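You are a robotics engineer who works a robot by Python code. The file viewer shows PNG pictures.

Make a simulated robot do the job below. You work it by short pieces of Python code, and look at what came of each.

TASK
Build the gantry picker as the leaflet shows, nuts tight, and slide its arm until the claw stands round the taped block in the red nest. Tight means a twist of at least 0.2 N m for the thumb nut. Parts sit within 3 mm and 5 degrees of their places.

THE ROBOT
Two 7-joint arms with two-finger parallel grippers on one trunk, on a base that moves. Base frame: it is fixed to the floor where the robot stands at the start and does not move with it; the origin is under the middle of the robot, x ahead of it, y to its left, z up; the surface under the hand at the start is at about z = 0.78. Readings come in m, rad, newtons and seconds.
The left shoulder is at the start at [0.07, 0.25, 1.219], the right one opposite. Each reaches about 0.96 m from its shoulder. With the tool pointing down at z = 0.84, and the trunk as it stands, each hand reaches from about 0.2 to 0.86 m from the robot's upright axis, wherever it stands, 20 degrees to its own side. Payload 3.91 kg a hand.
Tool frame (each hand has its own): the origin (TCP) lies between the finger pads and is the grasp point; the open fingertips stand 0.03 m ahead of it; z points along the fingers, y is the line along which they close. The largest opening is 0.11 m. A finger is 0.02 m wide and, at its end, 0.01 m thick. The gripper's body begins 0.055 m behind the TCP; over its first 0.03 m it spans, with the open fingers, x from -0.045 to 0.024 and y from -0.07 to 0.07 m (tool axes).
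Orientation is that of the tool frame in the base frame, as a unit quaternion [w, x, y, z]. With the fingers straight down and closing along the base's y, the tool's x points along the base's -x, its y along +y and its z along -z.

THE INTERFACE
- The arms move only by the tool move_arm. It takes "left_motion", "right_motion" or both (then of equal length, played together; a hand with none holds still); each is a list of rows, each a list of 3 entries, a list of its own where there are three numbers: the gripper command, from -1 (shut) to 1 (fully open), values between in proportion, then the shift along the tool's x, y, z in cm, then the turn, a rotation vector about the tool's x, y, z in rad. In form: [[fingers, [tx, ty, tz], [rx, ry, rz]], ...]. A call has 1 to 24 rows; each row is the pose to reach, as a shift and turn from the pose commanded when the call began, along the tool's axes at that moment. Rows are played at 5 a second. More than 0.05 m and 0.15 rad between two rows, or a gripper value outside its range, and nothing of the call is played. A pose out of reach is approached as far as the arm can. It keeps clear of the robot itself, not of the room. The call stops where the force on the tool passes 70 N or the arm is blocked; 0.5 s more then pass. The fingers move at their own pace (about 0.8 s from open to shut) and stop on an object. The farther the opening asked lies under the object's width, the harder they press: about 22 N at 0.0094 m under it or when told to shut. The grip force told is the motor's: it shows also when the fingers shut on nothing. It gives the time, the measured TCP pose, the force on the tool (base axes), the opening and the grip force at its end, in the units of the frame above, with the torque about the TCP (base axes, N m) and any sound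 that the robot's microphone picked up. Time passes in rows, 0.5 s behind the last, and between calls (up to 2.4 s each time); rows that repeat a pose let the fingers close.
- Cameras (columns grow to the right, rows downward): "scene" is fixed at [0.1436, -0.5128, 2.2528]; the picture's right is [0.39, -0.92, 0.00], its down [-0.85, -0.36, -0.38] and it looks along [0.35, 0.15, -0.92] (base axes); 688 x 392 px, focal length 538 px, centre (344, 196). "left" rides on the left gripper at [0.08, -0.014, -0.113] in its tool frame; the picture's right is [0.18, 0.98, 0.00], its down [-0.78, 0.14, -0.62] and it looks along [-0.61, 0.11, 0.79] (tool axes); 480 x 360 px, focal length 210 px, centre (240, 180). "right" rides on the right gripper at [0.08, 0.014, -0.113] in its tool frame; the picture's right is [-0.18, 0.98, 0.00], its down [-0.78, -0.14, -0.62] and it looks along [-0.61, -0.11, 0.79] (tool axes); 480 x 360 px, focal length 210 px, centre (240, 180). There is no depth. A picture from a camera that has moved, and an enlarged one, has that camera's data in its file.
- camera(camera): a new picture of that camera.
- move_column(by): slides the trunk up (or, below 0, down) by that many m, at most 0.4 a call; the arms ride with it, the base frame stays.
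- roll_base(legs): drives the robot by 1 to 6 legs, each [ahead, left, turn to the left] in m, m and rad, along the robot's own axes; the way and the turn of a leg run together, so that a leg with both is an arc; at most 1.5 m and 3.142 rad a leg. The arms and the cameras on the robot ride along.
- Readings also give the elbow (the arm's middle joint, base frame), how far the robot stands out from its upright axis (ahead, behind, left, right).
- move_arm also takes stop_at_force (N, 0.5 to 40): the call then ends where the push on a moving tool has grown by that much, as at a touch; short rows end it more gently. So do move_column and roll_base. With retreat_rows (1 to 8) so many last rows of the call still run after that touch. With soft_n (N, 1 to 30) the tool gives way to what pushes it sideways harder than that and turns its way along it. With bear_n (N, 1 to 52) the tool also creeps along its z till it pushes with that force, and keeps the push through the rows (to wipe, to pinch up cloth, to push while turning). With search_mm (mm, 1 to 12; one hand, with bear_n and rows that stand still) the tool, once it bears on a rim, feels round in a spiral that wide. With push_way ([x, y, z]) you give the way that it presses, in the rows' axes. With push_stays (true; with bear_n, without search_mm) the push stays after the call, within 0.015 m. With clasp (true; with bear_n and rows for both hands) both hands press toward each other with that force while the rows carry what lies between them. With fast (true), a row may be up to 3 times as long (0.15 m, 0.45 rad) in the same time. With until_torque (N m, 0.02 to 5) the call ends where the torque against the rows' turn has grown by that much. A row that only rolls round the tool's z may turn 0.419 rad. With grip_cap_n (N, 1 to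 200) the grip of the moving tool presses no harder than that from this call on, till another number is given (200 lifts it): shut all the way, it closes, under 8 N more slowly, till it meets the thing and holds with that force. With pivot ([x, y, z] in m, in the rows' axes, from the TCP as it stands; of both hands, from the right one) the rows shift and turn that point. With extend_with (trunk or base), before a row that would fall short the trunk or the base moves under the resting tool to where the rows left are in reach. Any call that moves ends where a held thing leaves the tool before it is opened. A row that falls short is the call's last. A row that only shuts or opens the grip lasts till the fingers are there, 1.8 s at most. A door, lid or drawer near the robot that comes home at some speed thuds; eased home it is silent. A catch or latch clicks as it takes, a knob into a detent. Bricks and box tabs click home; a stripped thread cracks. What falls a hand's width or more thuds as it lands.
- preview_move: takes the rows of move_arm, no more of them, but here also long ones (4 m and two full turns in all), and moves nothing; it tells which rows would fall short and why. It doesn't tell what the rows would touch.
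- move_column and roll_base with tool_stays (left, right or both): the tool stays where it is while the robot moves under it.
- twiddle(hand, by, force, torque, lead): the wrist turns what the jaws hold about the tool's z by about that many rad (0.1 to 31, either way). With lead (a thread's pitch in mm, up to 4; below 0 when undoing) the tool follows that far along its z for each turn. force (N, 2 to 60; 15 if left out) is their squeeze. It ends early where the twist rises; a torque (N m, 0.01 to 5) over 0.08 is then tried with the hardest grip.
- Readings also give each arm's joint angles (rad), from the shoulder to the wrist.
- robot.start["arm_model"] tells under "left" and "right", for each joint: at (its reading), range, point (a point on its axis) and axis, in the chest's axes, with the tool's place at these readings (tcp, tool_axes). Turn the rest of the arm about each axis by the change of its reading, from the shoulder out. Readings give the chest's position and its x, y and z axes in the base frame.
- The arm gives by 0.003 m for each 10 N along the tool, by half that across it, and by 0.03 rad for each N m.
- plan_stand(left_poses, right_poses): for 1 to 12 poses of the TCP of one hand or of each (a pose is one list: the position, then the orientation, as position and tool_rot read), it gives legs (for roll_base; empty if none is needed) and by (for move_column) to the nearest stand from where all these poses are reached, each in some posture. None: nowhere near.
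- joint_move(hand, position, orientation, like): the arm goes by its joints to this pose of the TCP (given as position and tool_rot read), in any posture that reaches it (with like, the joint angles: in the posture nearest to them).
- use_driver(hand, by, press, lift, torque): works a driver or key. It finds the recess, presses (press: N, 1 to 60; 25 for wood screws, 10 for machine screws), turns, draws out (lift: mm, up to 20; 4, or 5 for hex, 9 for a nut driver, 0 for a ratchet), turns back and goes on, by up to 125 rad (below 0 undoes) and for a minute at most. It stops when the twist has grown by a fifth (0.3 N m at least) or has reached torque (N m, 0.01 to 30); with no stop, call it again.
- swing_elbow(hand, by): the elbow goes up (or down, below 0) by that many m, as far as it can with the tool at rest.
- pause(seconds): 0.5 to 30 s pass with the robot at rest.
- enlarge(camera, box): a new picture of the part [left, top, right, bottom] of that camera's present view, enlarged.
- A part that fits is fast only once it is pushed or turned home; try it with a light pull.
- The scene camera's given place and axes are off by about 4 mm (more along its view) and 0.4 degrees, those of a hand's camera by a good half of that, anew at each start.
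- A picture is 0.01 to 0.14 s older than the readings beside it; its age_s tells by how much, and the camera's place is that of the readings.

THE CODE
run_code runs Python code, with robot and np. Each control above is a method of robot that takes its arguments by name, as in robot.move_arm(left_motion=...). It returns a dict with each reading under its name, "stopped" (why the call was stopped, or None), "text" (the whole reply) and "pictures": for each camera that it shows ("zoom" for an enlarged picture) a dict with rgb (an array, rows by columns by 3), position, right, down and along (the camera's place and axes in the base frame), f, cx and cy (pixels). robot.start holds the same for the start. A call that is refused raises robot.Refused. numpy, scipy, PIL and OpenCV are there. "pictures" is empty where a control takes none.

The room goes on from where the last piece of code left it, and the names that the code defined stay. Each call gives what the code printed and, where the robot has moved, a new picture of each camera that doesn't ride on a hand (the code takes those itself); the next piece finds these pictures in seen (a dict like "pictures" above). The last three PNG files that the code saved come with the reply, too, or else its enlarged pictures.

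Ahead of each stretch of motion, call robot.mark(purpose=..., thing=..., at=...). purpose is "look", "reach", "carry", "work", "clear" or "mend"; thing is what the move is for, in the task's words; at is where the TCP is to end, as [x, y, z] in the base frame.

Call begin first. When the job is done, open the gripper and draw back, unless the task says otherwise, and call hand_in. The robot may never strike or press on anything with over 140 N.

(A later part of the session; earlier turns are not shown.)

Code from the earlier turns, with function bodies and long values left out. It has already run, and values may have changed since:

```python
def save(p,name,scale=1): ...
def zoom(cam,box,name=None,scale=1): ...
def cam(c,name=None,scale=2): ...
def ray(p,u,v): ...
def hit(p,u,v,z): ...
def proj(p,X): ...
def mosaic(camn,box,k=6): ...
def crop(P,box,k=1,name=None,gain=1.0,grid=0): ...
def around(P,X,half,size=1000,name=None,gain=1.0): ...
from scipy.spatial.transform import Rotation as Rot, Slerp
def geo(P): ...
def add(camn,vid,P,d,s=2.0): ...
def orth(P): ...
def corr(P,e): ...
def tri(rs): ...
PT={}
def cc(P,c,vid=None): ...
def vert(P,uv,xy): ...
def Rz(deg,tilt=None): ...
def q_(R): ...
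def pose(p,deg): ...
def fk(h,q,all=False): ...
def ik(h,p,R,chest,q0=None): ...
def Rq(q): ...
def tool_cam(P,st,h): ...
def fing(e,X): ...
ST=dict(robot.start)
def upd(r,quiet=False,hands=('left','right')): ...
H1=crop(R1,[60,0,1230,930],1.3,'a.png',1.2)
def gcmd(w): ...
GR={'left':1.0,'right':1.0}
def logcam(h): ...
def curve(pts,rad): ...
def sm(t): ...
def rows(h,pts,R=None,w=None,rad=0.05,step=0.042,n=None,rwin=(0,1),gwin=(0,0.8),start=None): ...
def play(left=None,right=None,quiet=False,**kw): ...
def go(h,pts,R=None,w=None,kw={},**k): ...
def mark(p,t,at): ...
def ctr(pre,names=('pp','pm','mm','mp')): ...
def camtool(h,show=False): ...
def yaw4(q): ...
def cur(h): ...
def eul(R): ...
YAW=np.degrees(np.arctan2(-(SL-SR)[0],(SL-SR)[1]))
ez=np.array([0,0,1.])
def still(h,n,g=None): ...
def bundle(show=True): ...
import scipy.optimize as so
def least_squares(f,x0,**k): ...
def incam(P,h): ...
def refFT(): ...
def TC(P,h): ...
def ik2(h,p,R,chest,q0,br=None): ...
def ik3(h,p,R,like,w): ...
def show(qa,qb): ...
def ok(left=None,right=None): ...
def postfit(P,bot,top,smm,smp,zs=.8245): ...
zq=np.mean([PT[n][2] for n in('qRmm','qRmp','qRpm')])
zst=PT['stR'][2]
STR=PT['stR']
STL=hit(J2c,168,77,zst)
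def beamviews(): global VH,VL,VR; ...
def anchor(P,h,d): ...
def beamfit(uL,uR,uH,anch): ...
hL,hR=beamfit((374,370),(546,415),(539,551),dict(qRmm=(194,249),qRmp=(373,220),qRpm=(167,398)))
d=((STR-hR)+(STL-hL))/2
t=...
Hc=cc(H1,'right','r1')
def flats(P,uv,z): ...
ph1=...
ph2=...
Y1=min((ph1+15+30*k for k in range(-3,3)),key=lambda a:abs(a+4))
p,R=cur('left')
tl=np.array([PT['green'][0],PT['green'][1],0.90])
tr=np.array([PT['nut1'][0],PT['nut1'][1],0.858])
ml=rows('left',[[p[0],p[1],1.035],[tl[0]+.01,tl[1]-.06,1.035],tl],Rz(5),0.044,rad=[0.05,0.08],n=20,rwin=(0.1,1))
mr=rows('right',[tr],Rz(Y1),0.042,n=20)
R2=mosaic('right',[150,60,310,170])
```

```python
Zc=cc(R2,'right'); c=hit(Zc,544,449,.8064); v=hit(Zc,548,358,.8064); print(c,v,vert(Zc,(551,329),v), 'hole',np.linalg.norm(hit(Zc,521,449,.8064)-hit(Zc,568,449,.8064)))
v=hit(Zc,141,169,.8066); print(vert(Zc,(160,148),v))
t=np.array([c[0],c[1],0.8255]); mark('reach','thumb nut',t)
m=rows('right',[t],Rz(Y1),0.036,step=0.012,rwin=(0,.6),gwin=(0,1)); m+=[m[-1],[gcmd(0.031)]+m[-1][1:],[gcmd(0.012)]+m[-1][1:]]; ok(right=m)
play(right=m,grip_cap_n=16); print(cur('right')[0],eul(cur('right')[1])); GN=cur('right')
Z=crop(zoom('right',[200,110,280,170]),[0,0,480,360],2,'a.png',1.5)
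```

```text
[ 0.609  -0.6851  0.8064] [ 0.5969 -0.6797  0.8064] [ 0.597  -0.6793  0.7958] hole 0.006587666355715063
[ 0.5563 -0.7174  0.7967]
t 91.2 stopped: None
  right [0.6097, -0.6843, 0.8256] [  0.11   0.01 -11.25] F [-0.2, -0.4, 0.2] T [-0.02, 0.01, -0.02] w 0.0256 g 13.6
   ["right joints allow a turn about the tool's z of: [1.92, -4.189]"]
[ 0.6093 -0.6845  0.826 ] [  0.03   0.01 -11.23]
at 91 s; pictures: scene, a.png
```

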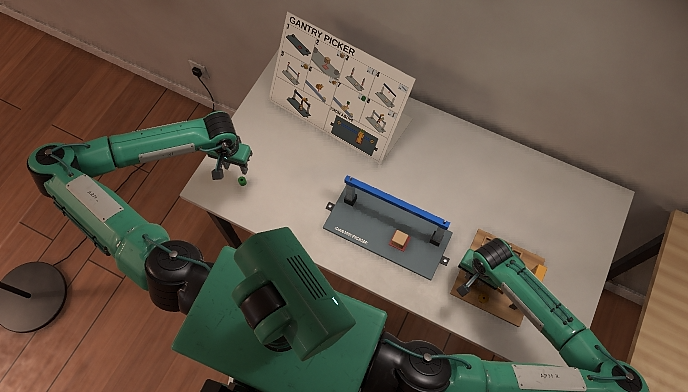

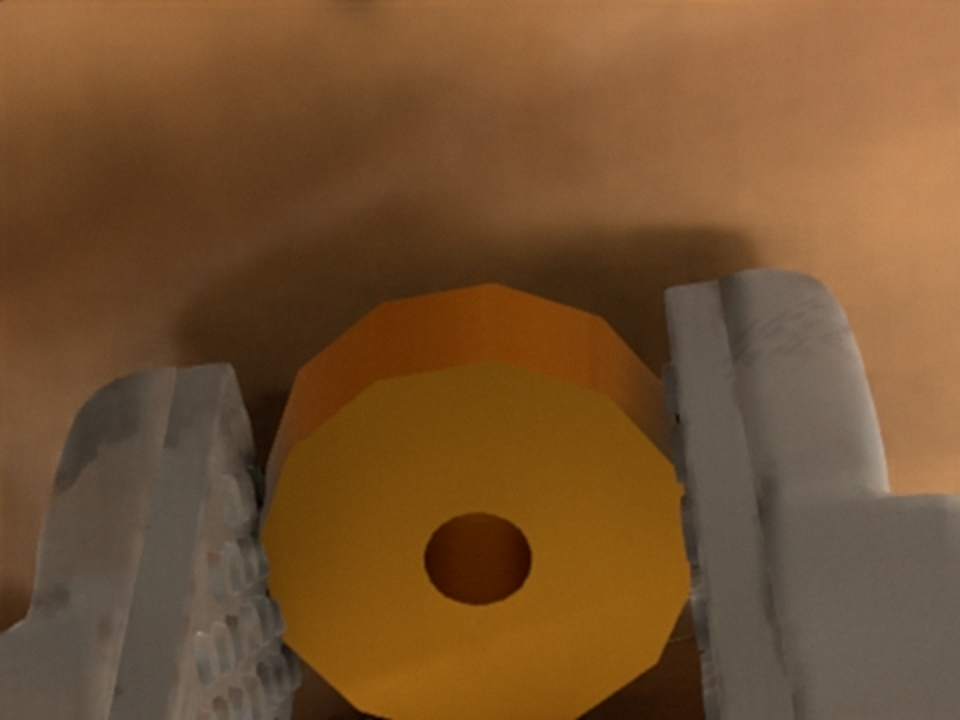

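```python
Zt=TC(Z,'right')
def nutfit(Zt,hole,va,vb):
    z=so.brentq(lambda z:np.linalg.norm(hit(Zt,*va,z)-hit(Zt,*vb,z))-0.0269,-.02,.06); return hit(Zt,*hole,z)
print(hit(Zt,478,558,.0196),nutfit(Zt,(478,558),(263,537),(692,579)))
NO=hit(Zt,478,558,.0196)
p,R=cur('right'); Rn=Rz(YAW); t=STR-Rn.apply(NO); t[2]=1.017
m=rows('right',[[p[0],p[1],1.017],t],Rn,rad=0.06); ok(right=m)
mark('carry','thumb nut',t); play(right=m); print(cur('right')[0],eul(cur('right')[1]),t)
R4=crop(mosaic('right',[200,85,280,185]),[0,0,480,600],2,'a.png',1.4); print(proj(cc(R4,'right'),[STR,PT['sRmm'],PT['sRmp']]))
```

```text
[-0.0009  0.      0.0196] [-0.0026 -0.0003  0.0223]
t 93.6 stopped: None
  right [0.6762, -0.5541, 1.0184] [-0.11 -0.   -4.01] F [1.2, -0.1, -0.3] T [-0.01, 0.01, 0.02] w 0.0256 g 12.9
   ["right joints allow a turn about the tool's z of: [1.745, -4.189]"]
[ 0.6751 -0.5552  1.0179] [-0.16  0.   -3.99] [ 0.6751 -0.5538  1.017 ]
[[499.163  544.3354]
 [350.6453 -39.4951]
 [600.4758 -88.2686]]
at 94 s; pictures: scene, a.png
```

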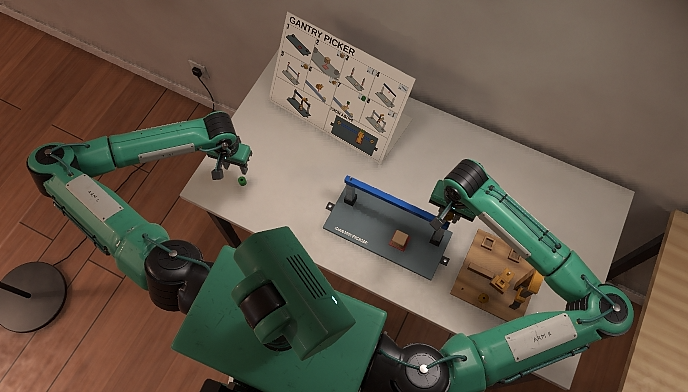

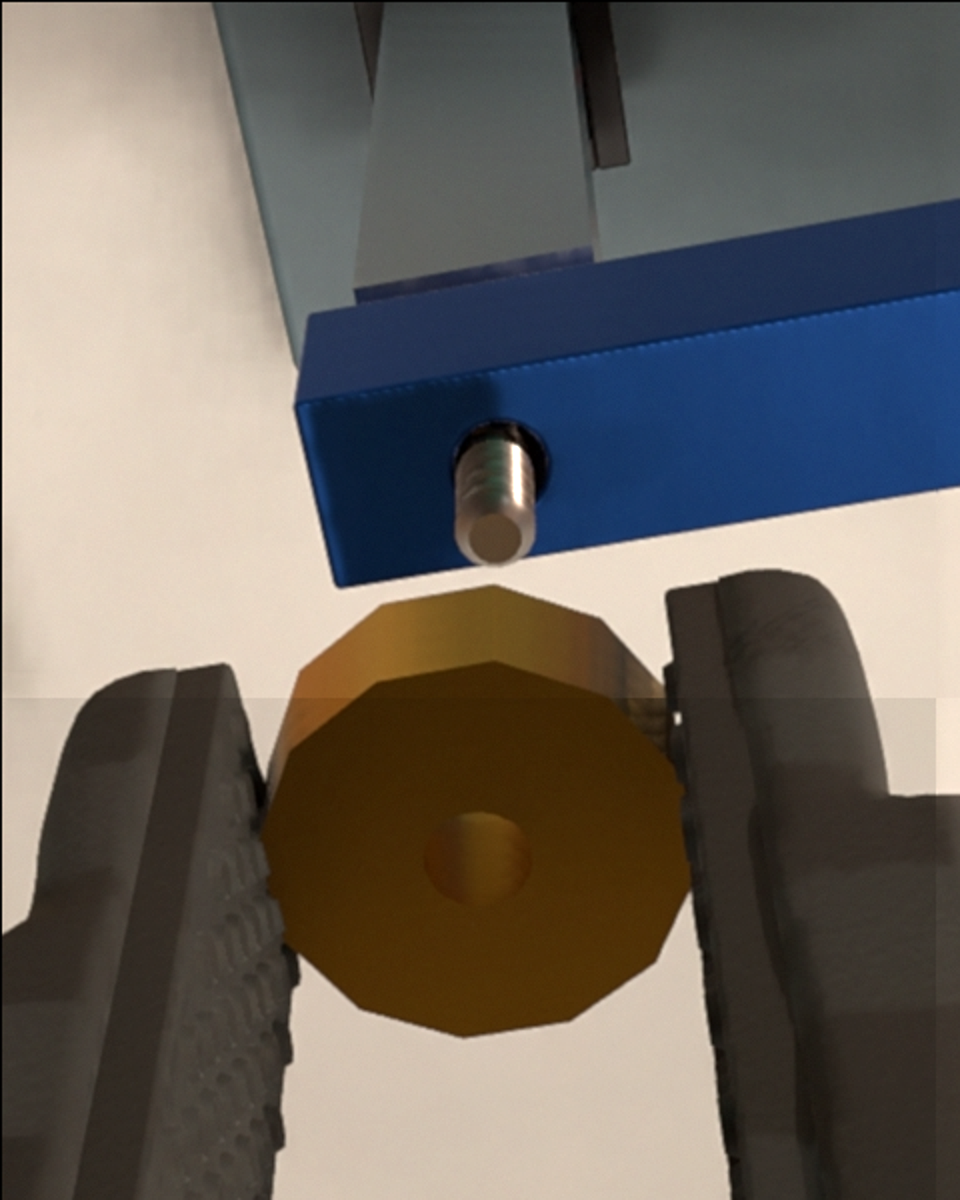

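```python
Zt=TC(R4,'right'); V=[(495,661),(598,690),(692,879),(657,962),(571,1021),(464,1038),(359,1008),(263,837),(292,747),(380,681)]
def nutz(Zt,V,hole):
    f=lambda z:np.mean([np.linalg.norm(hit(Zt,*u,z)-hit(Zt,*hole,z)) for u in V])-.01346
    return hit(Zt,*hole,so.brentq(f,-.02,.06))
print(nutz(Zt,V,(478,858)))
Zc=cc(R4,'right'); p,R=cur('right')
print('post w',np.linalg.norm(hit(Zc,354,290,zq)-hit(Zc,593,246,zq)),'beam w',np.linalg.norm(hit(Zc,294,403,zq+.02)-hit(Zc,336,589,zq+.02)))
NO=hit(Zt,478,858,.0203); s=hit(Zc,495,538,zst); PT['eRmm']=hit(Zc,294,403,zq+.02)-s+STR; PT['eRqm']=hit(Zc,354,290,zq)-s+STR; PT['eRqp']=hit(Zc,593,246,zq)-s+STR
nb=p+R.apply(NO+[0,0,.0155]); d=s-nb; print(NO,s,d)
t=p+d+[0,0,.003]; mark('carry','thumb nut',t-.004*ez)
go('right',[t],step=0.01); print(cur('right')[0],eul(cur('right')[1]),t)
R5=crop(mosaic('right',[200,85,280,185]),[0,0,480,600],2,'a.png',1.4)
```

```text
[-0.0014 -0.0001  0.0205]
post w 0.019994412419295254 beam w 0.015679454871406685
[-0.0013 -0.0001  0.0203] [ 0.6755 -0.554   0.9538] [-0.0009  0.0015 -0.0282]
t 94.7 stopped: None
  right [0.6748, -0.5533, 0.9925] [-0.11 -0.   -4.01] F [0.9, -0.6, -0.2] T [0.02, -0.02, -0.03] w 0.0256 g 13.4
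   ["right joints allow a turn about the tool's z of: [1.745, -4.189]"]
[ 0.6729 -0.5514  0.9924] [-0.16  0.06 -3.97] [ 0.6742 -0.5537  0.9926]
at 95 s; pictures: scene, a.png
```

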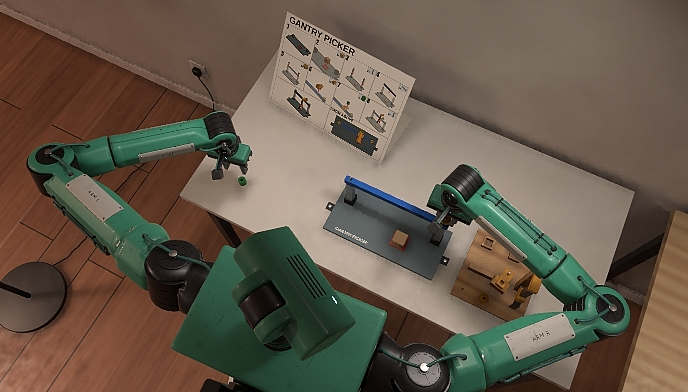

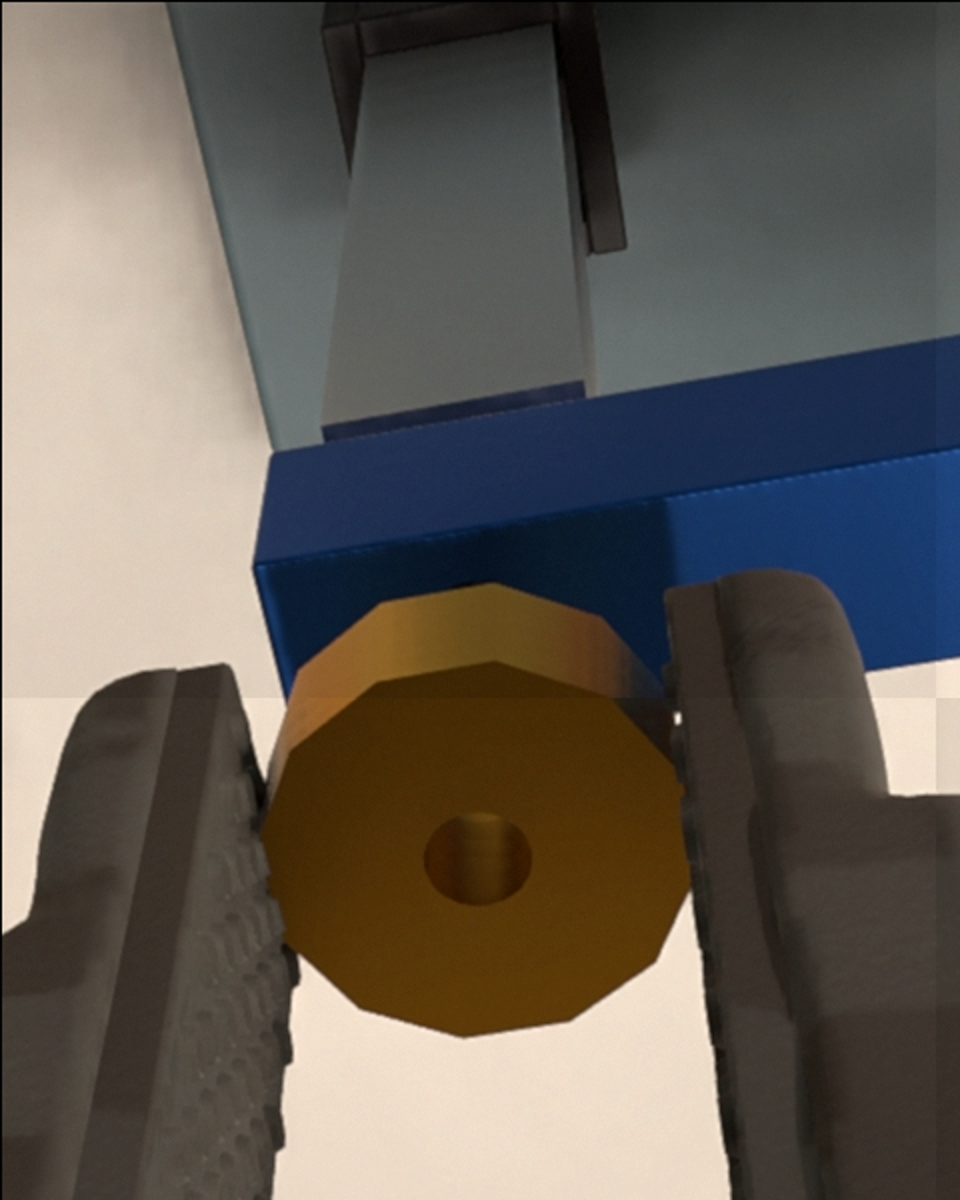

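```python
def nutoff(P,anch,S):
    Zc=cc(P,'right'); p,R=cur('right'); sh=np.mean([hit(Zc,*u,PT[n][2])-PT[n] for n,u in anch.items()],0)
    Q=anchor(P,'right',anch); sh2=Zc['position']-Q['position']
    nb=p+R.apply(NO+[0,0,.0155]); print('stud - nut',S+sh-nb,S+sh2-nb); return S+sh2-nb
d=nutoff(R5,dict(eRmm=(253,565),eRqm=(321,428),eRqp=(584,380)),STR)
assert np.abs(d[:2]).max()<.002
p,R=cur('right'); t=p+[d[0],d[1],0]
go('right',[t-.001*ez,t-.010*ez],rad=.0005,step=.0012,kw=dict(stop_at_force=3)); print(cur('right')[0],eul(cur('right')[1]))
R5=crop(mosaic('right',[200,85,280,185]),[0,150,480,550],2,'a.png',1.4)
VR=crop(zoom('scene',[390,190,504.67,255.33]),[230,85,410,265],4,'b.png',1.6)
```

```text
anchor shift [ 0.0015 -0.0017  0.0006]
stud - nut [ 0.0002 -0.0002 -0.0028] [ 0.0004 -0.0003 -0.0034]
t 97.3 stopped: None
  right [0.6759, -0.5538, 0.9834] [-0.11 -0.   -4.01] F [0.3, -0.6, -0.9] T [0.03, 0.0, 0.0] w 0.0256 g 12.9
   ["right joints allow a turn about the tool's z of: [1.745, -4.189]"]
[ 0.6743 -0.5529  0.9839] [-0.14 -0.   -3.95]
at 97 s; pictures: scene, a.png, b.png
```

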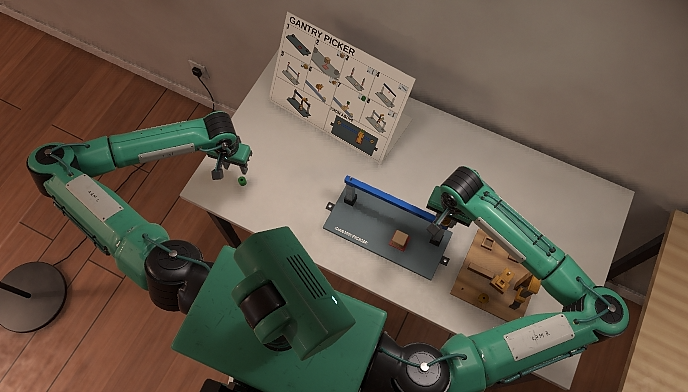

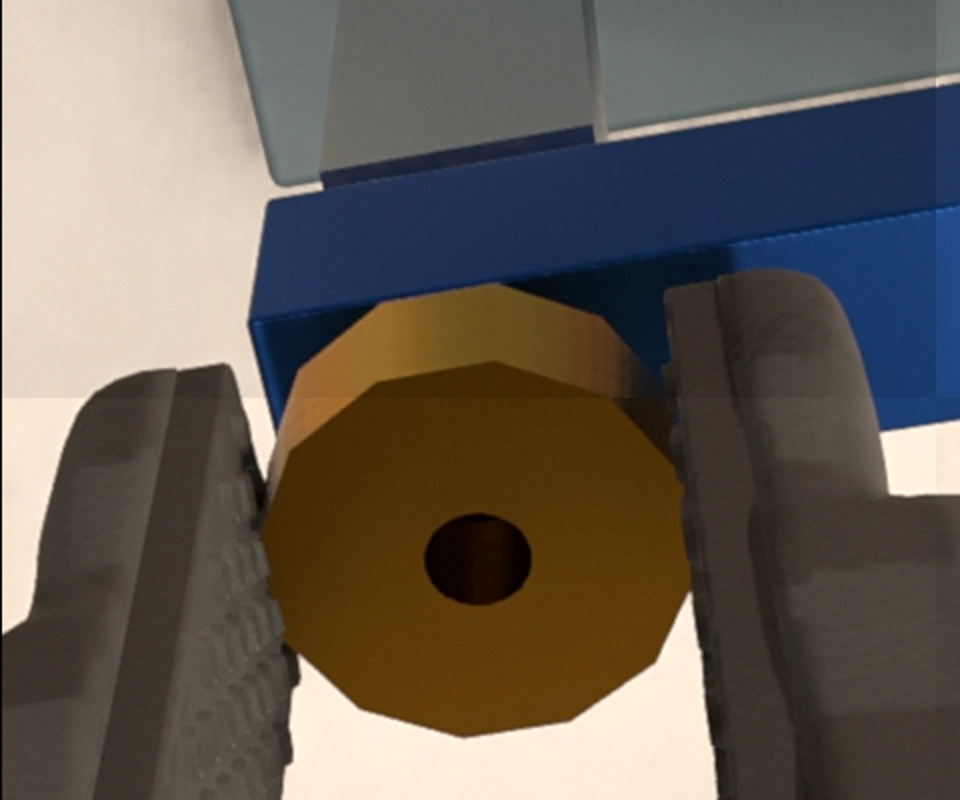

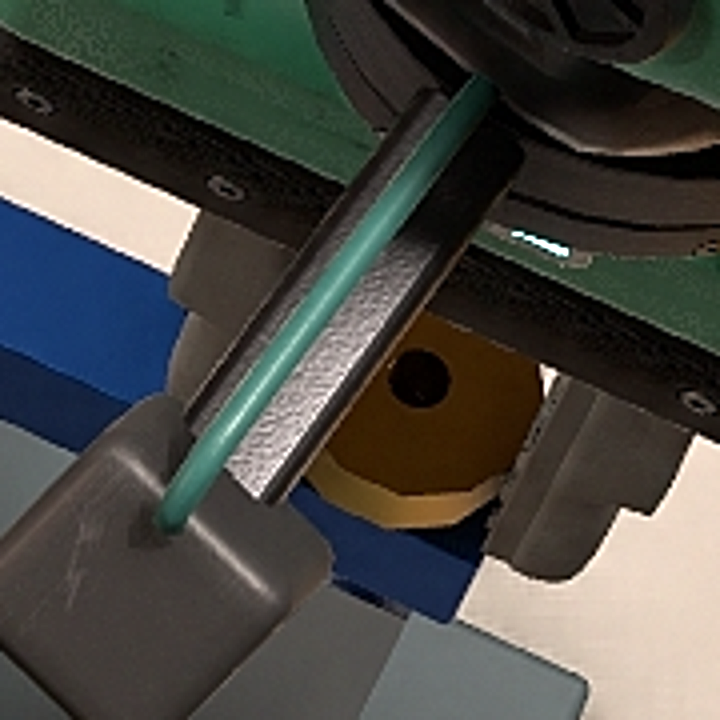

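```python
g=GR['right']
play(right=[[g,[0,0,0.07*i],[0,0,0]] for i in range(1,9)],stop_at_force=2.5); print(cur('right')[0],eul(cur('right')[1]))
R5=crop(mosaic('right',[200,85,280,185]),[0,150,480,550],2,'a.png',1.4)
zoom('scene',[450,255,510,310],'b.png');
```

```text
t 99.0 stopped: stopped in row 6 (right hand): the force on the tool changed by as much as was asked; the commanded pose now lies on the row's line, as far along as the tool got
  right [0.6752, -0.5523, 0.982] [-0.11 -0.   -4.01] F [-0.5, -1.3, -1.1] T [-0.02, -0.03, -0.01] w 0.0255 g 13.6
   ["right joints allow a turn about the tool's z of: [1.745, -4.189]", "stopped in row 6 (right hand): the force on the tool changed by as much as was asked; the commanded pose now lies on the row's line, as far along as the tool got"]
[ 0.6749 -0.5515  0.9814] [-0.12 -0.08 -4.13]
at 99 s; pictures: scene, a.png, b.png
```

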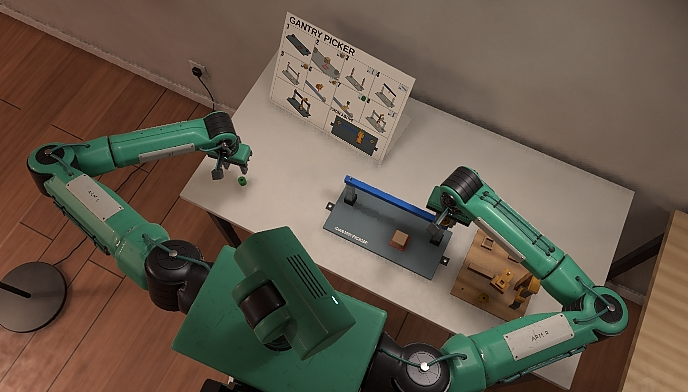

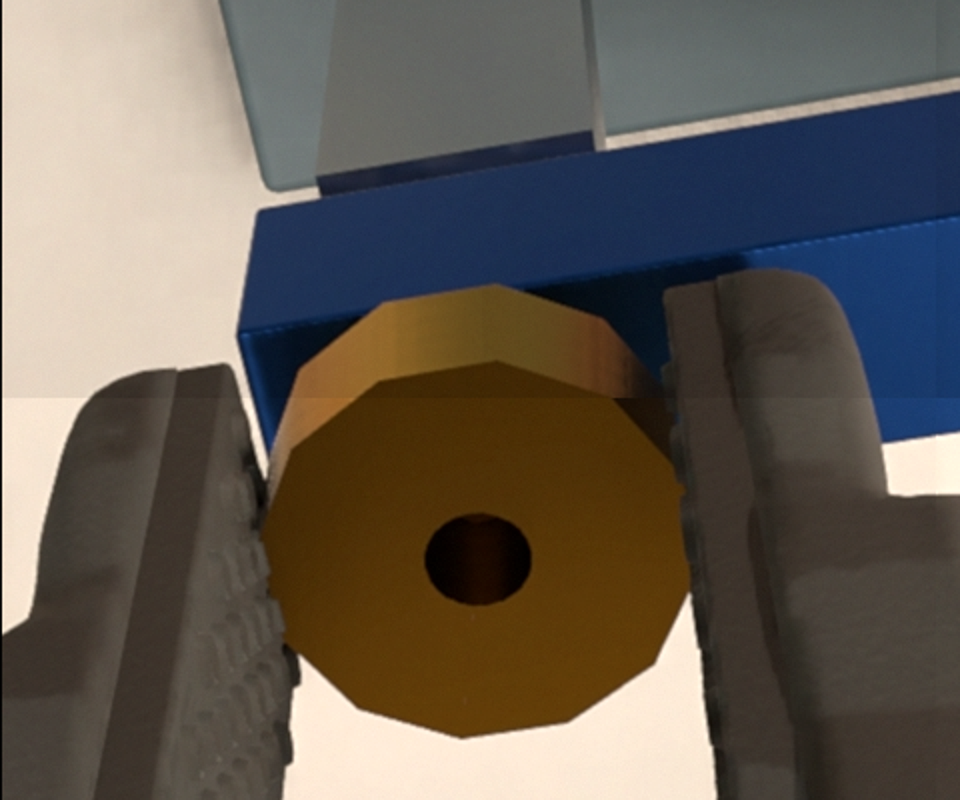

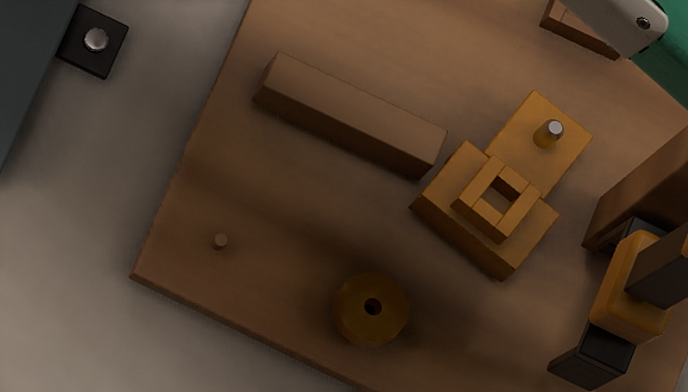

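```python
p,R=cur('right'); mark('work','thumb nut',p-.003*ez); g=GR['right']
play(right=[[g,[0,-0.03*min(1,i/2),0],[0,0,0.1428*i]] for i in range(1,12)],bear_n=3,pivot=[float(NO[0]),float(NO[1]),0.0]); print(cur('right')[0],eul(cur('right')[1]),ST['right_joint angles'])
R5=crop(mosaic('right',[200,85,280,185]),[0,150,480,550],2,'a.png',1.4)
```

```text
t 101.7 stopped: None
  right [0.6761, -0.5511, 0.982] [  0.16   0.01 -94.13] F [-0.2, -0.8, 1.4] T [-0.01, -0.04, 0.01] w 0.0254 g 12.8
   ["right joints allow a turn about the tool's z of: [0.175, -5.76]"]
[ 0.676  -0.5518  0.9818] [  0.04   0.09 -94.16] [1.204, 0.853, -1.265, 2.082, 1.37, -1.703, 2.82]
at 102 s; pictures: scene, a.png
```

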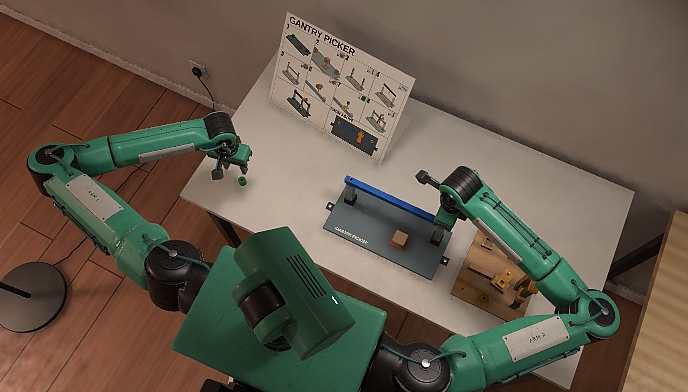

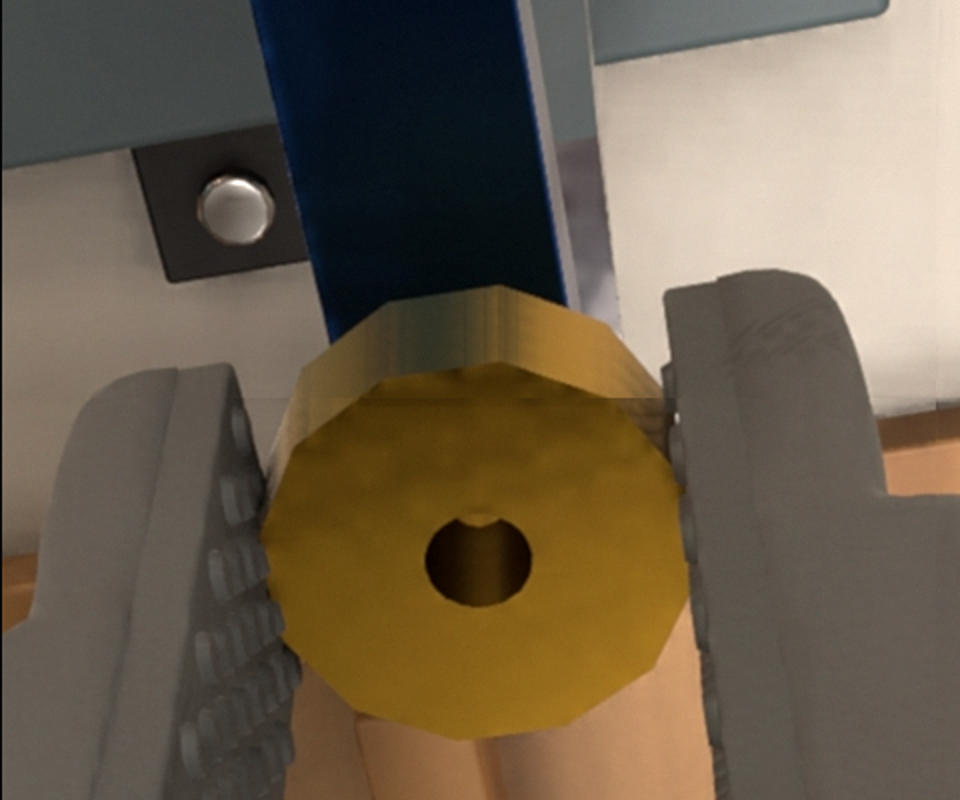

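```python
go_=gcmd(.035); sh=[-0.14,0,0]
m=[[go_,[0,0,0],[0,0,0]],[go_,sh,[0,0,-0.12]]]+[[go_,sh,[0,0,-float(a)]] for a in np.r_[np.linspace(0.45,2.9,7),np.pi]]
ok(right=m); play(right=m,grip_cap_n=200); print(cur('right')[0],eul(cur('right')[1]),ST['right_joint angles'])
R5=crop(mosaic('right',[200,85,280,185]),[0,150,480,550],2,'a.png',1.4)
print(proj(TC(R5,'right'),[0,0,.0203]))
```

```text
t 104.4 stopped: None
  right [0.6753, -0.5537, 0.9801] [-0.07 -0.41 86.03] F [0.2, -0.4, 0.9] T [0.02, 0.02, 0.01] w 0.0353 g 0.1
   ["right joints allow a turn about the tool's z of: [3.316, -2.618]"]
[ 0.6739 -0.5534  0.9813] [-0.15 -0.46 86.01] [1.319, 0.881, -1.41, 2.086, 1.412, -1.609, -0.311]
[473.3624 541.4198]
at 104 s; pictures: scene, a.png
```

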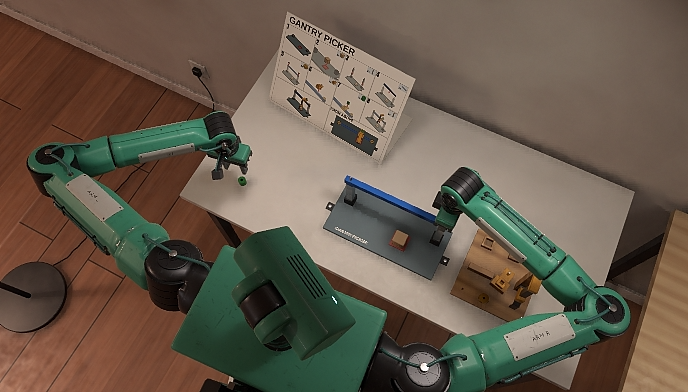

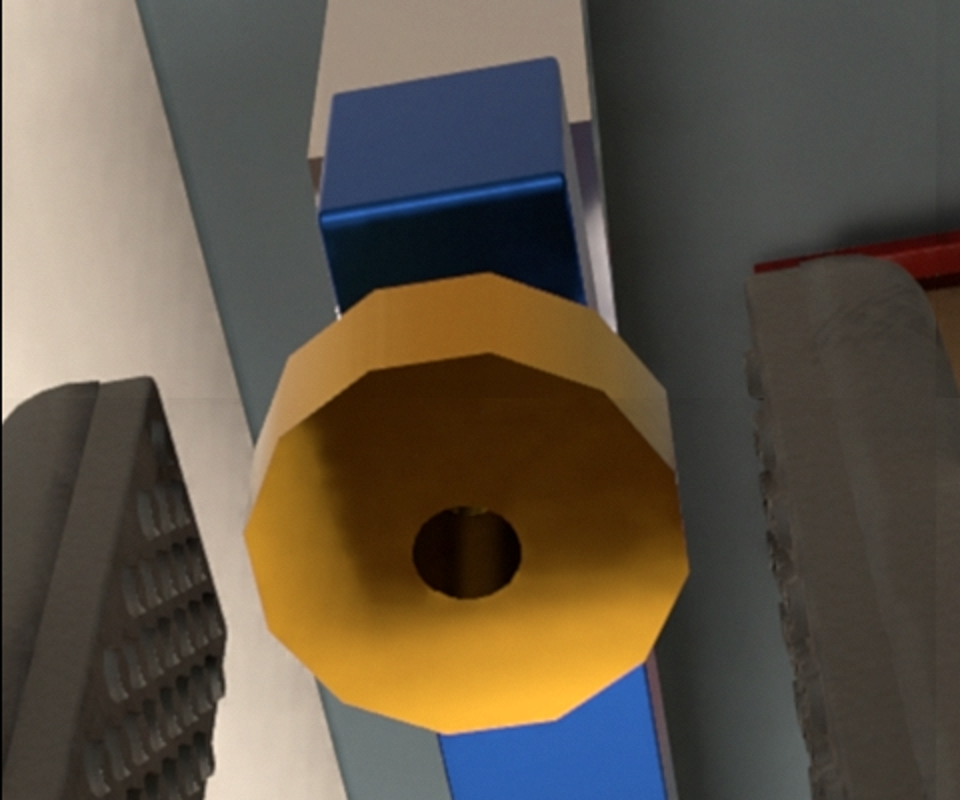

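```python
V=[(491,352),(605,391),(676,471),(689,571),(646,662),(557,720),(447,734),(343,703),(268,630),(244,534),(279,436),(370,370)]
print(nutz(TC(R5,'right'),V,(467,552)))
r=robot.twiddle(hand='right',by=31,force=15,torque=0.3,lead=1.0); upd(r,hands=['right']); logcam('right'); GR['right']=gcmd(ST['right_gripper_width']); print(cur('right')[0],ST['right_joint angles'])
R5=crop(mosaic('right',[200,85,280,185]),[0,150,480,550],2,'a.png',1.4)
VR=crop(zoom('scene',[390,190,504.67,255.33]),[230,85,410,265],4,'b.png',1.6)
```

```text
[ 0.0007 -0.0003  0.018 ]
t 159.8 stopped: the twist at the wrist rose to the torque asked for
  right [0.6771, -0.5524, 0.978] [ -0.45  -0.08 -19.45] F [0.5, 0.7, 0.0] T [0.03, 0.0, -0.01] w 0.0395 g 0.1
   ['fingers rolled: 23.771', 'strokes: 10', 'stopped: the twist at the wrist rose to the torque asked for']
[ 0.6768 -0.5525  0.9784] [0.89, 0.731, -0.878, 2.077, 1.204, -1.963, 1.438]
at 160 s; pictures: scene, a.png, b.png
```

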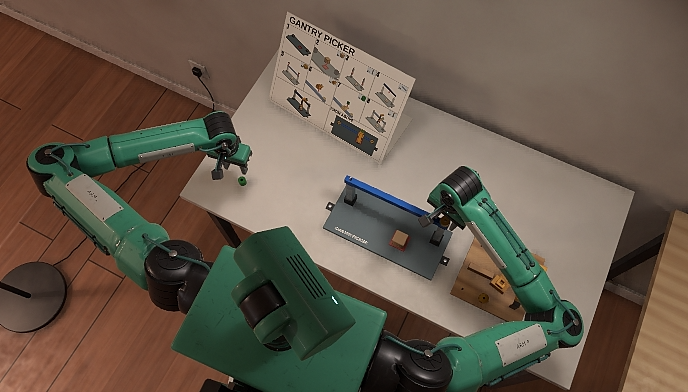

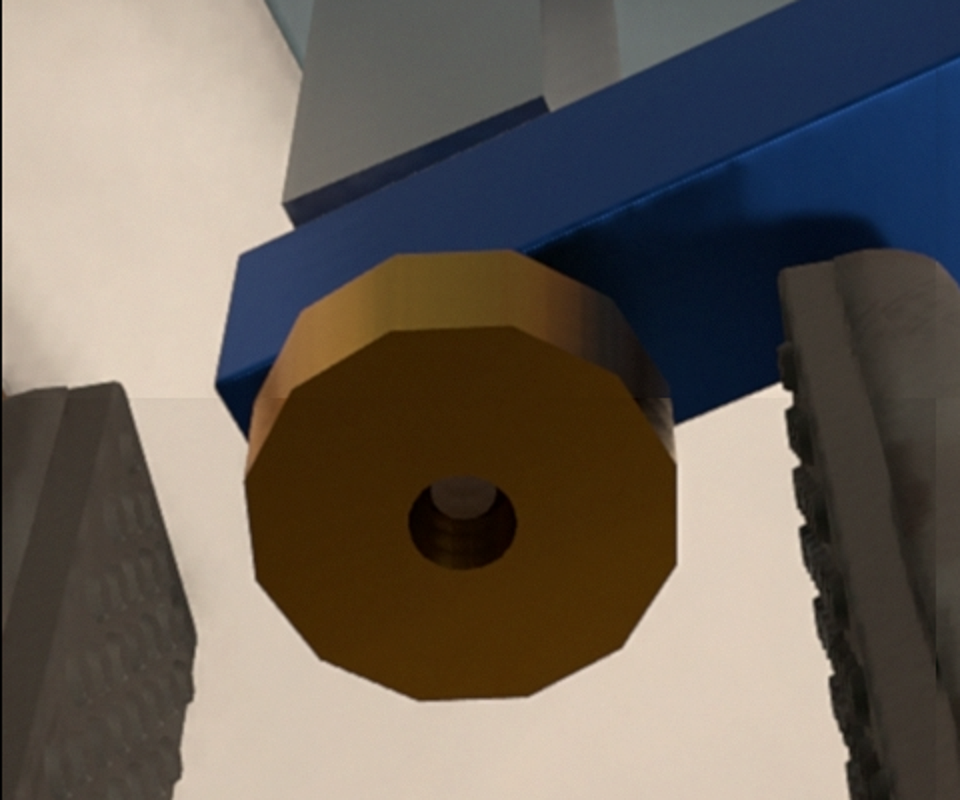

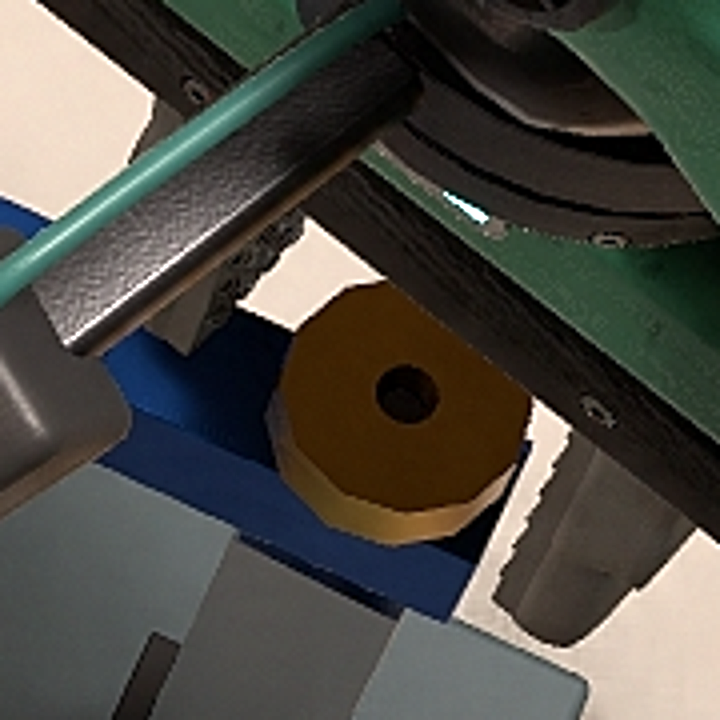

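```python
V=[(513,325),(616,374),(676,464),(676,563),(622,649),(528,697),(418,701),(321,659),(256,579),(245,480),(292,388),(392,330)]
p,R=cur('right'); print('nut top',p+R.apply(nutz(TC(R5,'right'),V,(463,522))))
def longrows(h,L):
    p0,R0=cur(h); return [[GR[h],(R0.inv().apply(np.array(p)-p0)*100).tolist(),(R0.inv()*R).as_rotvec().tolist()] for p,R in L]
Y2=ph2+15-90; n2=PT['nut2']; t=np.array([n2[0],n2[1],0.86])
print(robot.preview_move(right_motion=longrows('right',[([p[0],p[1],1.03],R),([n2[0],n2[1]+.01,1.02],Rz(Y2)),([n2[0],n2[1],.826],Rz(Y2)),([n2[0],n2[1]+.01,1.02],Rz(Y2)),([STL[0],STL[1],1.02],Rz(56)),([STL[0],STL[1],.975],Rz(56))]))['text'])
m=rows('right',[[p[0],p[1],1.025],[n2[0],n2[1]+.008,1.025],t],Rz(Y2),0.04,rad=[0.03,0.05],rwin=(0.05,0.6)); ok(right=m); print(len(m))
```

```text
nut top [ 0.6755 -0.5526  0.9578]
every row is in reach
18
at 160 s; pictures: scene
```

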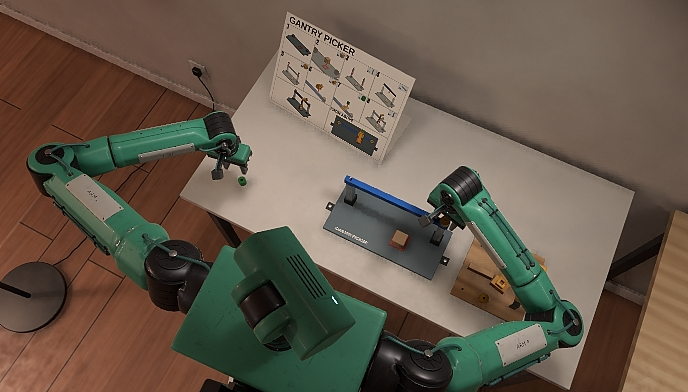

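```python
mark('reach','thumb nut',t); play(right=m); print(cur('right')[0],eul(cur('right')[1]),ST['right_joint angles'],ST['right_elbow'])
R2=mosaic('right',[170,70,320,170]); save(R2,'a.png'); print(proj(cc(R2,'right'),PT['nut2']))
zoom('scene',[455,255,569.67,320.33],'b.png',1.5);
```

```text
t 163.7 stopped: None
  right [0.566, -0.7274, 0.8588] [  0.02   0.16 -78.8 ] F [0.4, -0.7, 0.0] T [-0.02, -0.03, 0.0] w 0.0395 g 0.0
   ["right joints allow a turn about the tool's z of: [0.698, -5.236]"]
[ 0.5672 -0.7279  0.8585] [  0.04   0.16 -78.77] [0.735, 1.386, -1.208, 2.224, 1.168, -1.295, 2.241] [0.3203, -0.9834, 1.1578]
[419.8785 382.3549]
at 164 s; pictures: scene, a.png, b.png
```

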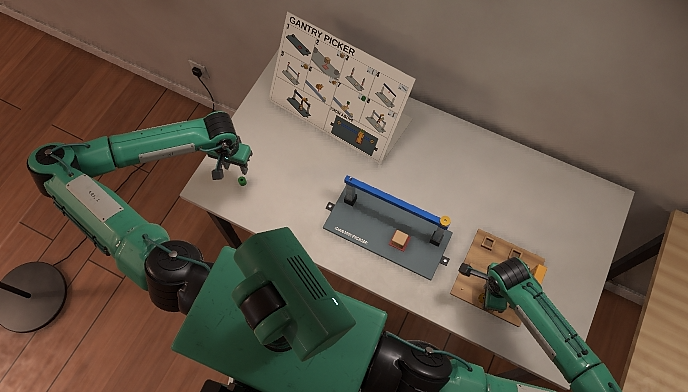

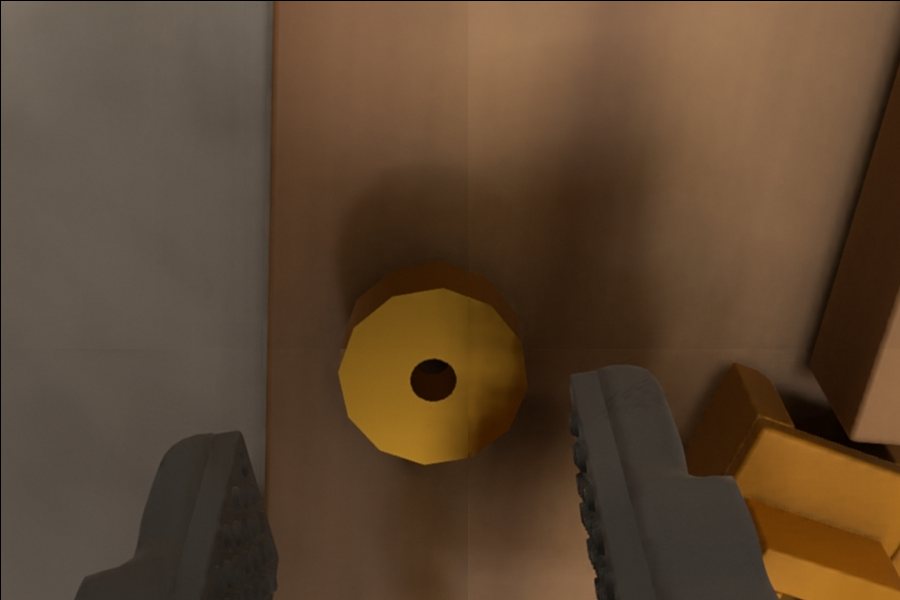

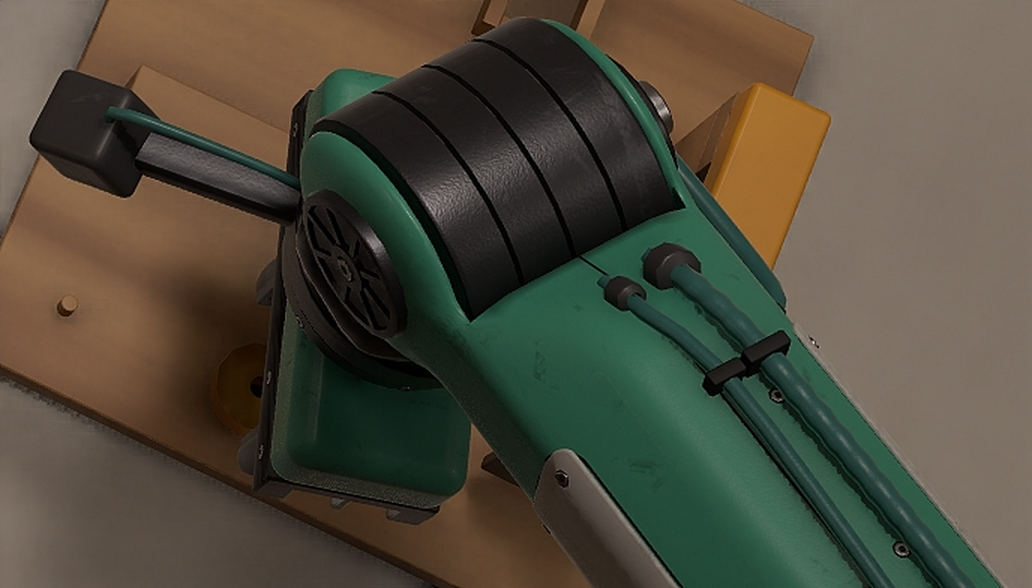

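```python
Zc=cc(R2,'right'); c=hit(Zc,433,380,.8062); p,R=cur('right')
V=[(442,288),(488,304),(521,342),(526,386),(508,427),(471,456),(425,464),(380,452),(348,417),(338,372),(353,327),(393,296)]
c2=p+R.apply(nutz(TC(R2,'right'),V,(433,380))); print(c,c2)
t=np.array([c[0],c[1],0.826]); mark('reach','thumb nut',t)
m=rows('right',[t],Rz(Y2),0.035,step=0.008,rwin=(0,.6),gwin=(0,1)); ok(right=m)
play(right=m,stop_at_force=3); print(cur('right')[0],eul(cur('right')[1]),ST['right_joint angles'])
R5=crop(mosaic('right',[200,85,280,185]),[0,150,480,550],2,'a.png',1.4)
```

```text
[ 0.5695 -0.7255  0.8062] [ 0.5695 -0.7258  0.8056]
t 165.6 stopped: None
  right [0.5698, -0.7248, 0.8273] [ -0.07   0.09 -78.23] F [-0.4, 0.1, 0.6] T [-0.03, 0.0, 0.02] w 0.0367 g 0.0
   ["right joints allow a turn about the tool's z of: [0.698, -5.236]"]
[ 0.5688 -0.7259  0.8277] [ -0.06   0.12 -78.29] [0.693, 1.342, -1.232, 2.173, 1.11, -1.255, 2.238]
at 166 s; pictures: scene, a.png
```

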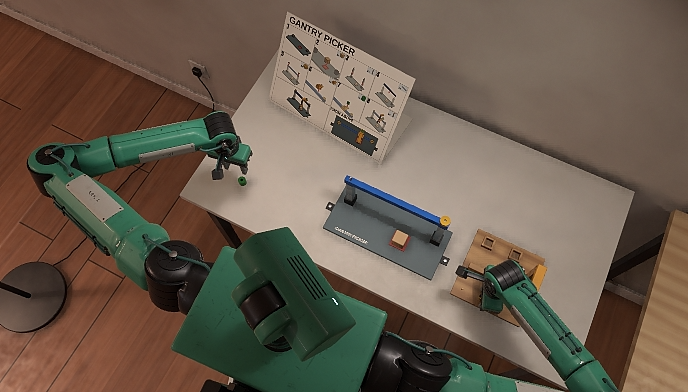

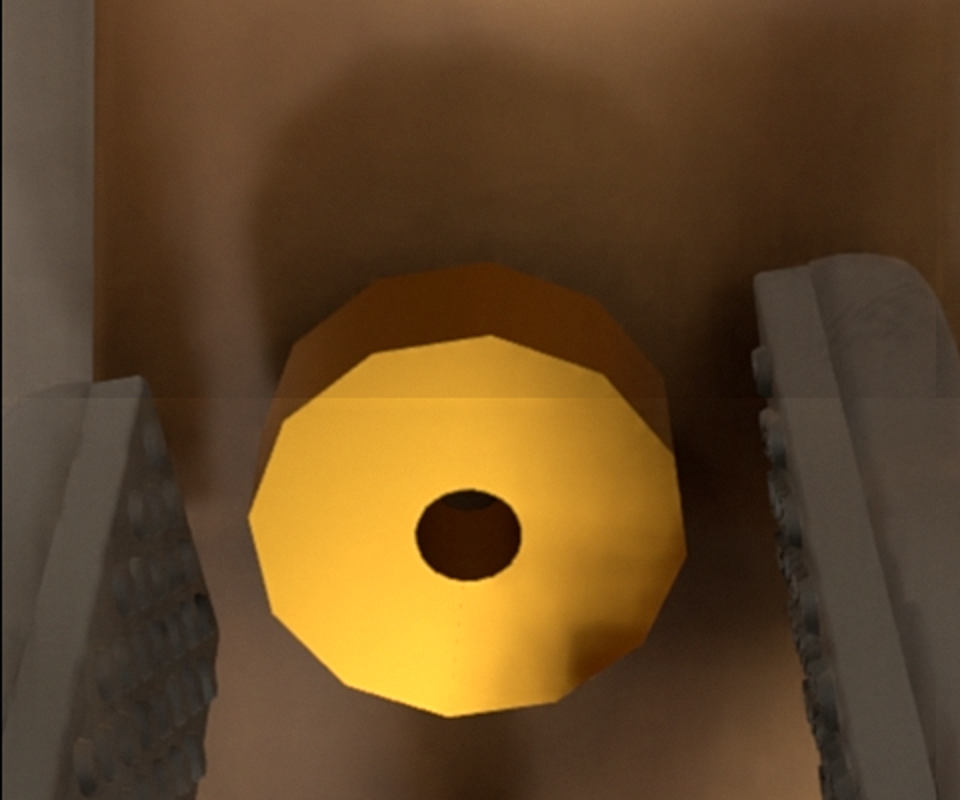

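```python
V=[(491,335),(603,374),(673,454),(686,553),(643,645),(556,703),(448,717),(346,686),(272,613),(248,517),(283,420),(372,354)]
o=nutz(TC(R5,'right'),V,(468,535)); print(o)
sh=[float(o[0]*100),float(o[1]*100),0.03]
play(right=[[gcmd(.031),sh,[0,0,0]],[gcmd(.031),sh,[0,0,0]],[gcmd(.012),sh,[0,0,0]]],grip_cap_n=16)
assert .024<ST['right_gripper_width']<.0275
p,R=cur('right'); t=np.array([STL[0],STL[1],1.018])
m=rows('right',[[p[0],p[1]+.004,1.03],t],Rz(41),rad=0.06,rwin=(0.3,1),step=.046); ok(right=m); print(len(m))
mark('carry','thumb nut',t); play(right=m); print(cur('right')[0],eul(cur('right')[1]),t,ST['right_joint angles'])
R4=crop(mosaic('right',[200,85,280,185]),[0,0,480,600],2,'a.png',1.4); print(proj(cc(R4,'right'),[STL]))
```

```text
[ 0.0006 -0.0002  0.0201]
t 167.2 stopped: None
  right [0.5689, -0.7223, 0.8247] [ -0.11  -0.23 -78.3 ] F [-0.3, -0.1, -0.1] T [0.0, -0.03, 0.06] w 0.0244 g 13.0
   ["right joints allow a turn about the tool's z of: [0.698, -5.236]"]
24
Traceback (most recent call last):
  File "code60", line 9, in <module>
    mark('carry','thumb nut',t); play(right=m); print(cur('right')[0],eul(cur('right')[1]),t,ST['right_joint angles'])
                                 ~~~~^^^^^^^^^
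  File "code13", line 39, in play
    r=robot.move_arm(**a,**kw); hs=[h for h,m in(('left',left),('right',right)) if m]
Refused: row 9 steps farther than a row can; nothing moved
at 167 s; pictures: scene
```

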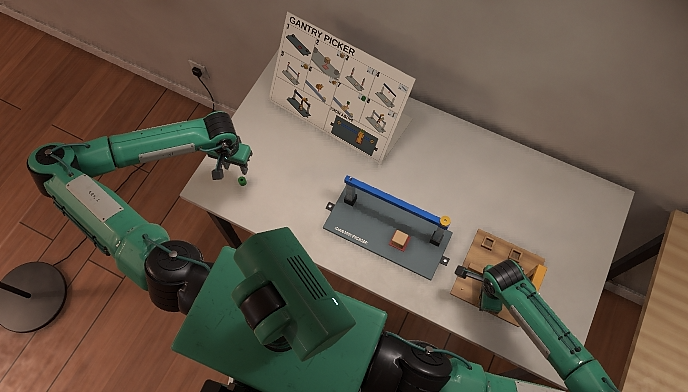

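```python
R5=crop(mosaic('right',[200,85,280,185]),[0,150,480,550],2,'a.png',1.4); print(cur('right')[0],ST['right_joint angles'])
```

```text
[ 0.569  -0.7241  0.8277] [0.693, 1.337, -1.232, 2.175, 1.103, -1.264, 2.244]
at 167 s; pictures: a.png
```

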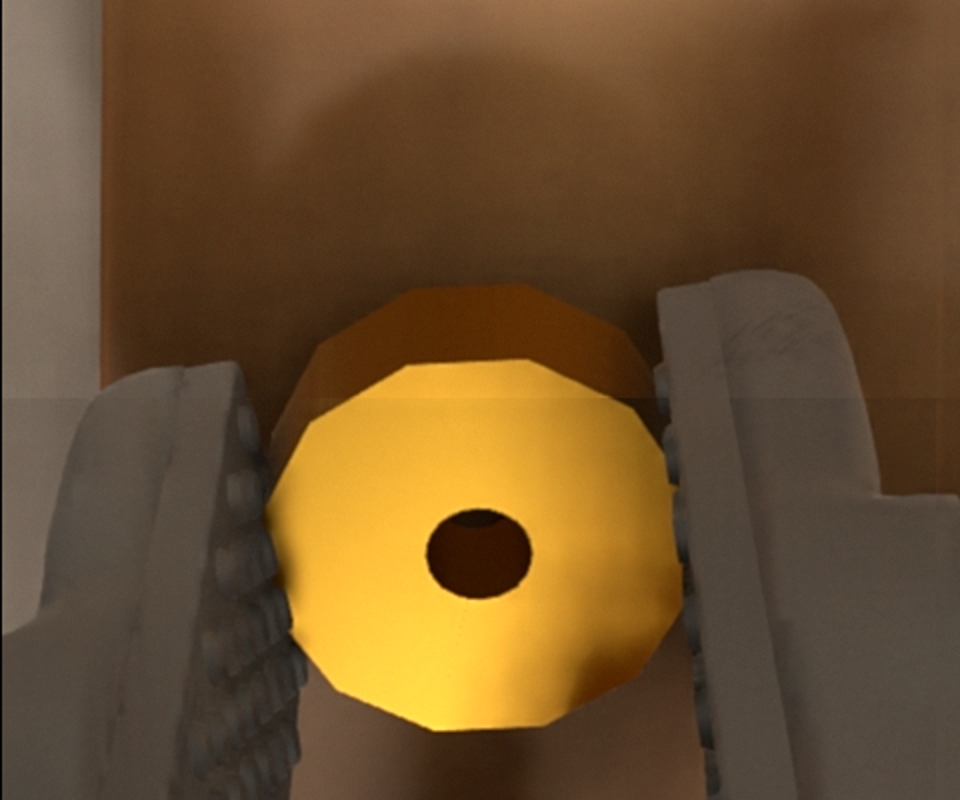

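```python
p,R=cur('right'); t=np.array([STL[0]-.001,STL[1],1.018])
m=rows('right',[[p[0],p[1]+.003,1.03],t],Rz(15),rad=0.06,rwin=(0.27,1),step=.046); ok(right=m); print(len(m))
mark('carry','thumb nut',t); play(right=m); print(cur('right')[0],eul(cur('right')[1]),t,ST['right_joint angles'])
R4=crop(mosaic('right',[200,85,280,185]),[0,0,480,600],2,'a.png',1.4); print(proj(cc(R4,'right'),[STL]))
```

```text
21
t 172.3 stopped: None
  right [0.6931, -0.2823, 1.0169] [ 0.21 -0.14 15.06] F [-0.1, 0.5, -1.0] T [0.01, 0.0, 0.03] w 0.0244 g 13.1
   ["right joints allow a turn about the tool's z of: [1.745, -4.189]"]
[ 0.6943 -0.2825  1.0176] [ 0.22 -0.14 15.04] [ 0.6941 -0.284   1.018 ] [1.407, 0.187, -1.415, 1.712, 1.422, -1.71, 1.241]
[[449.2768 545.4846]]
at 172 s; pictures: scene, a.png
```

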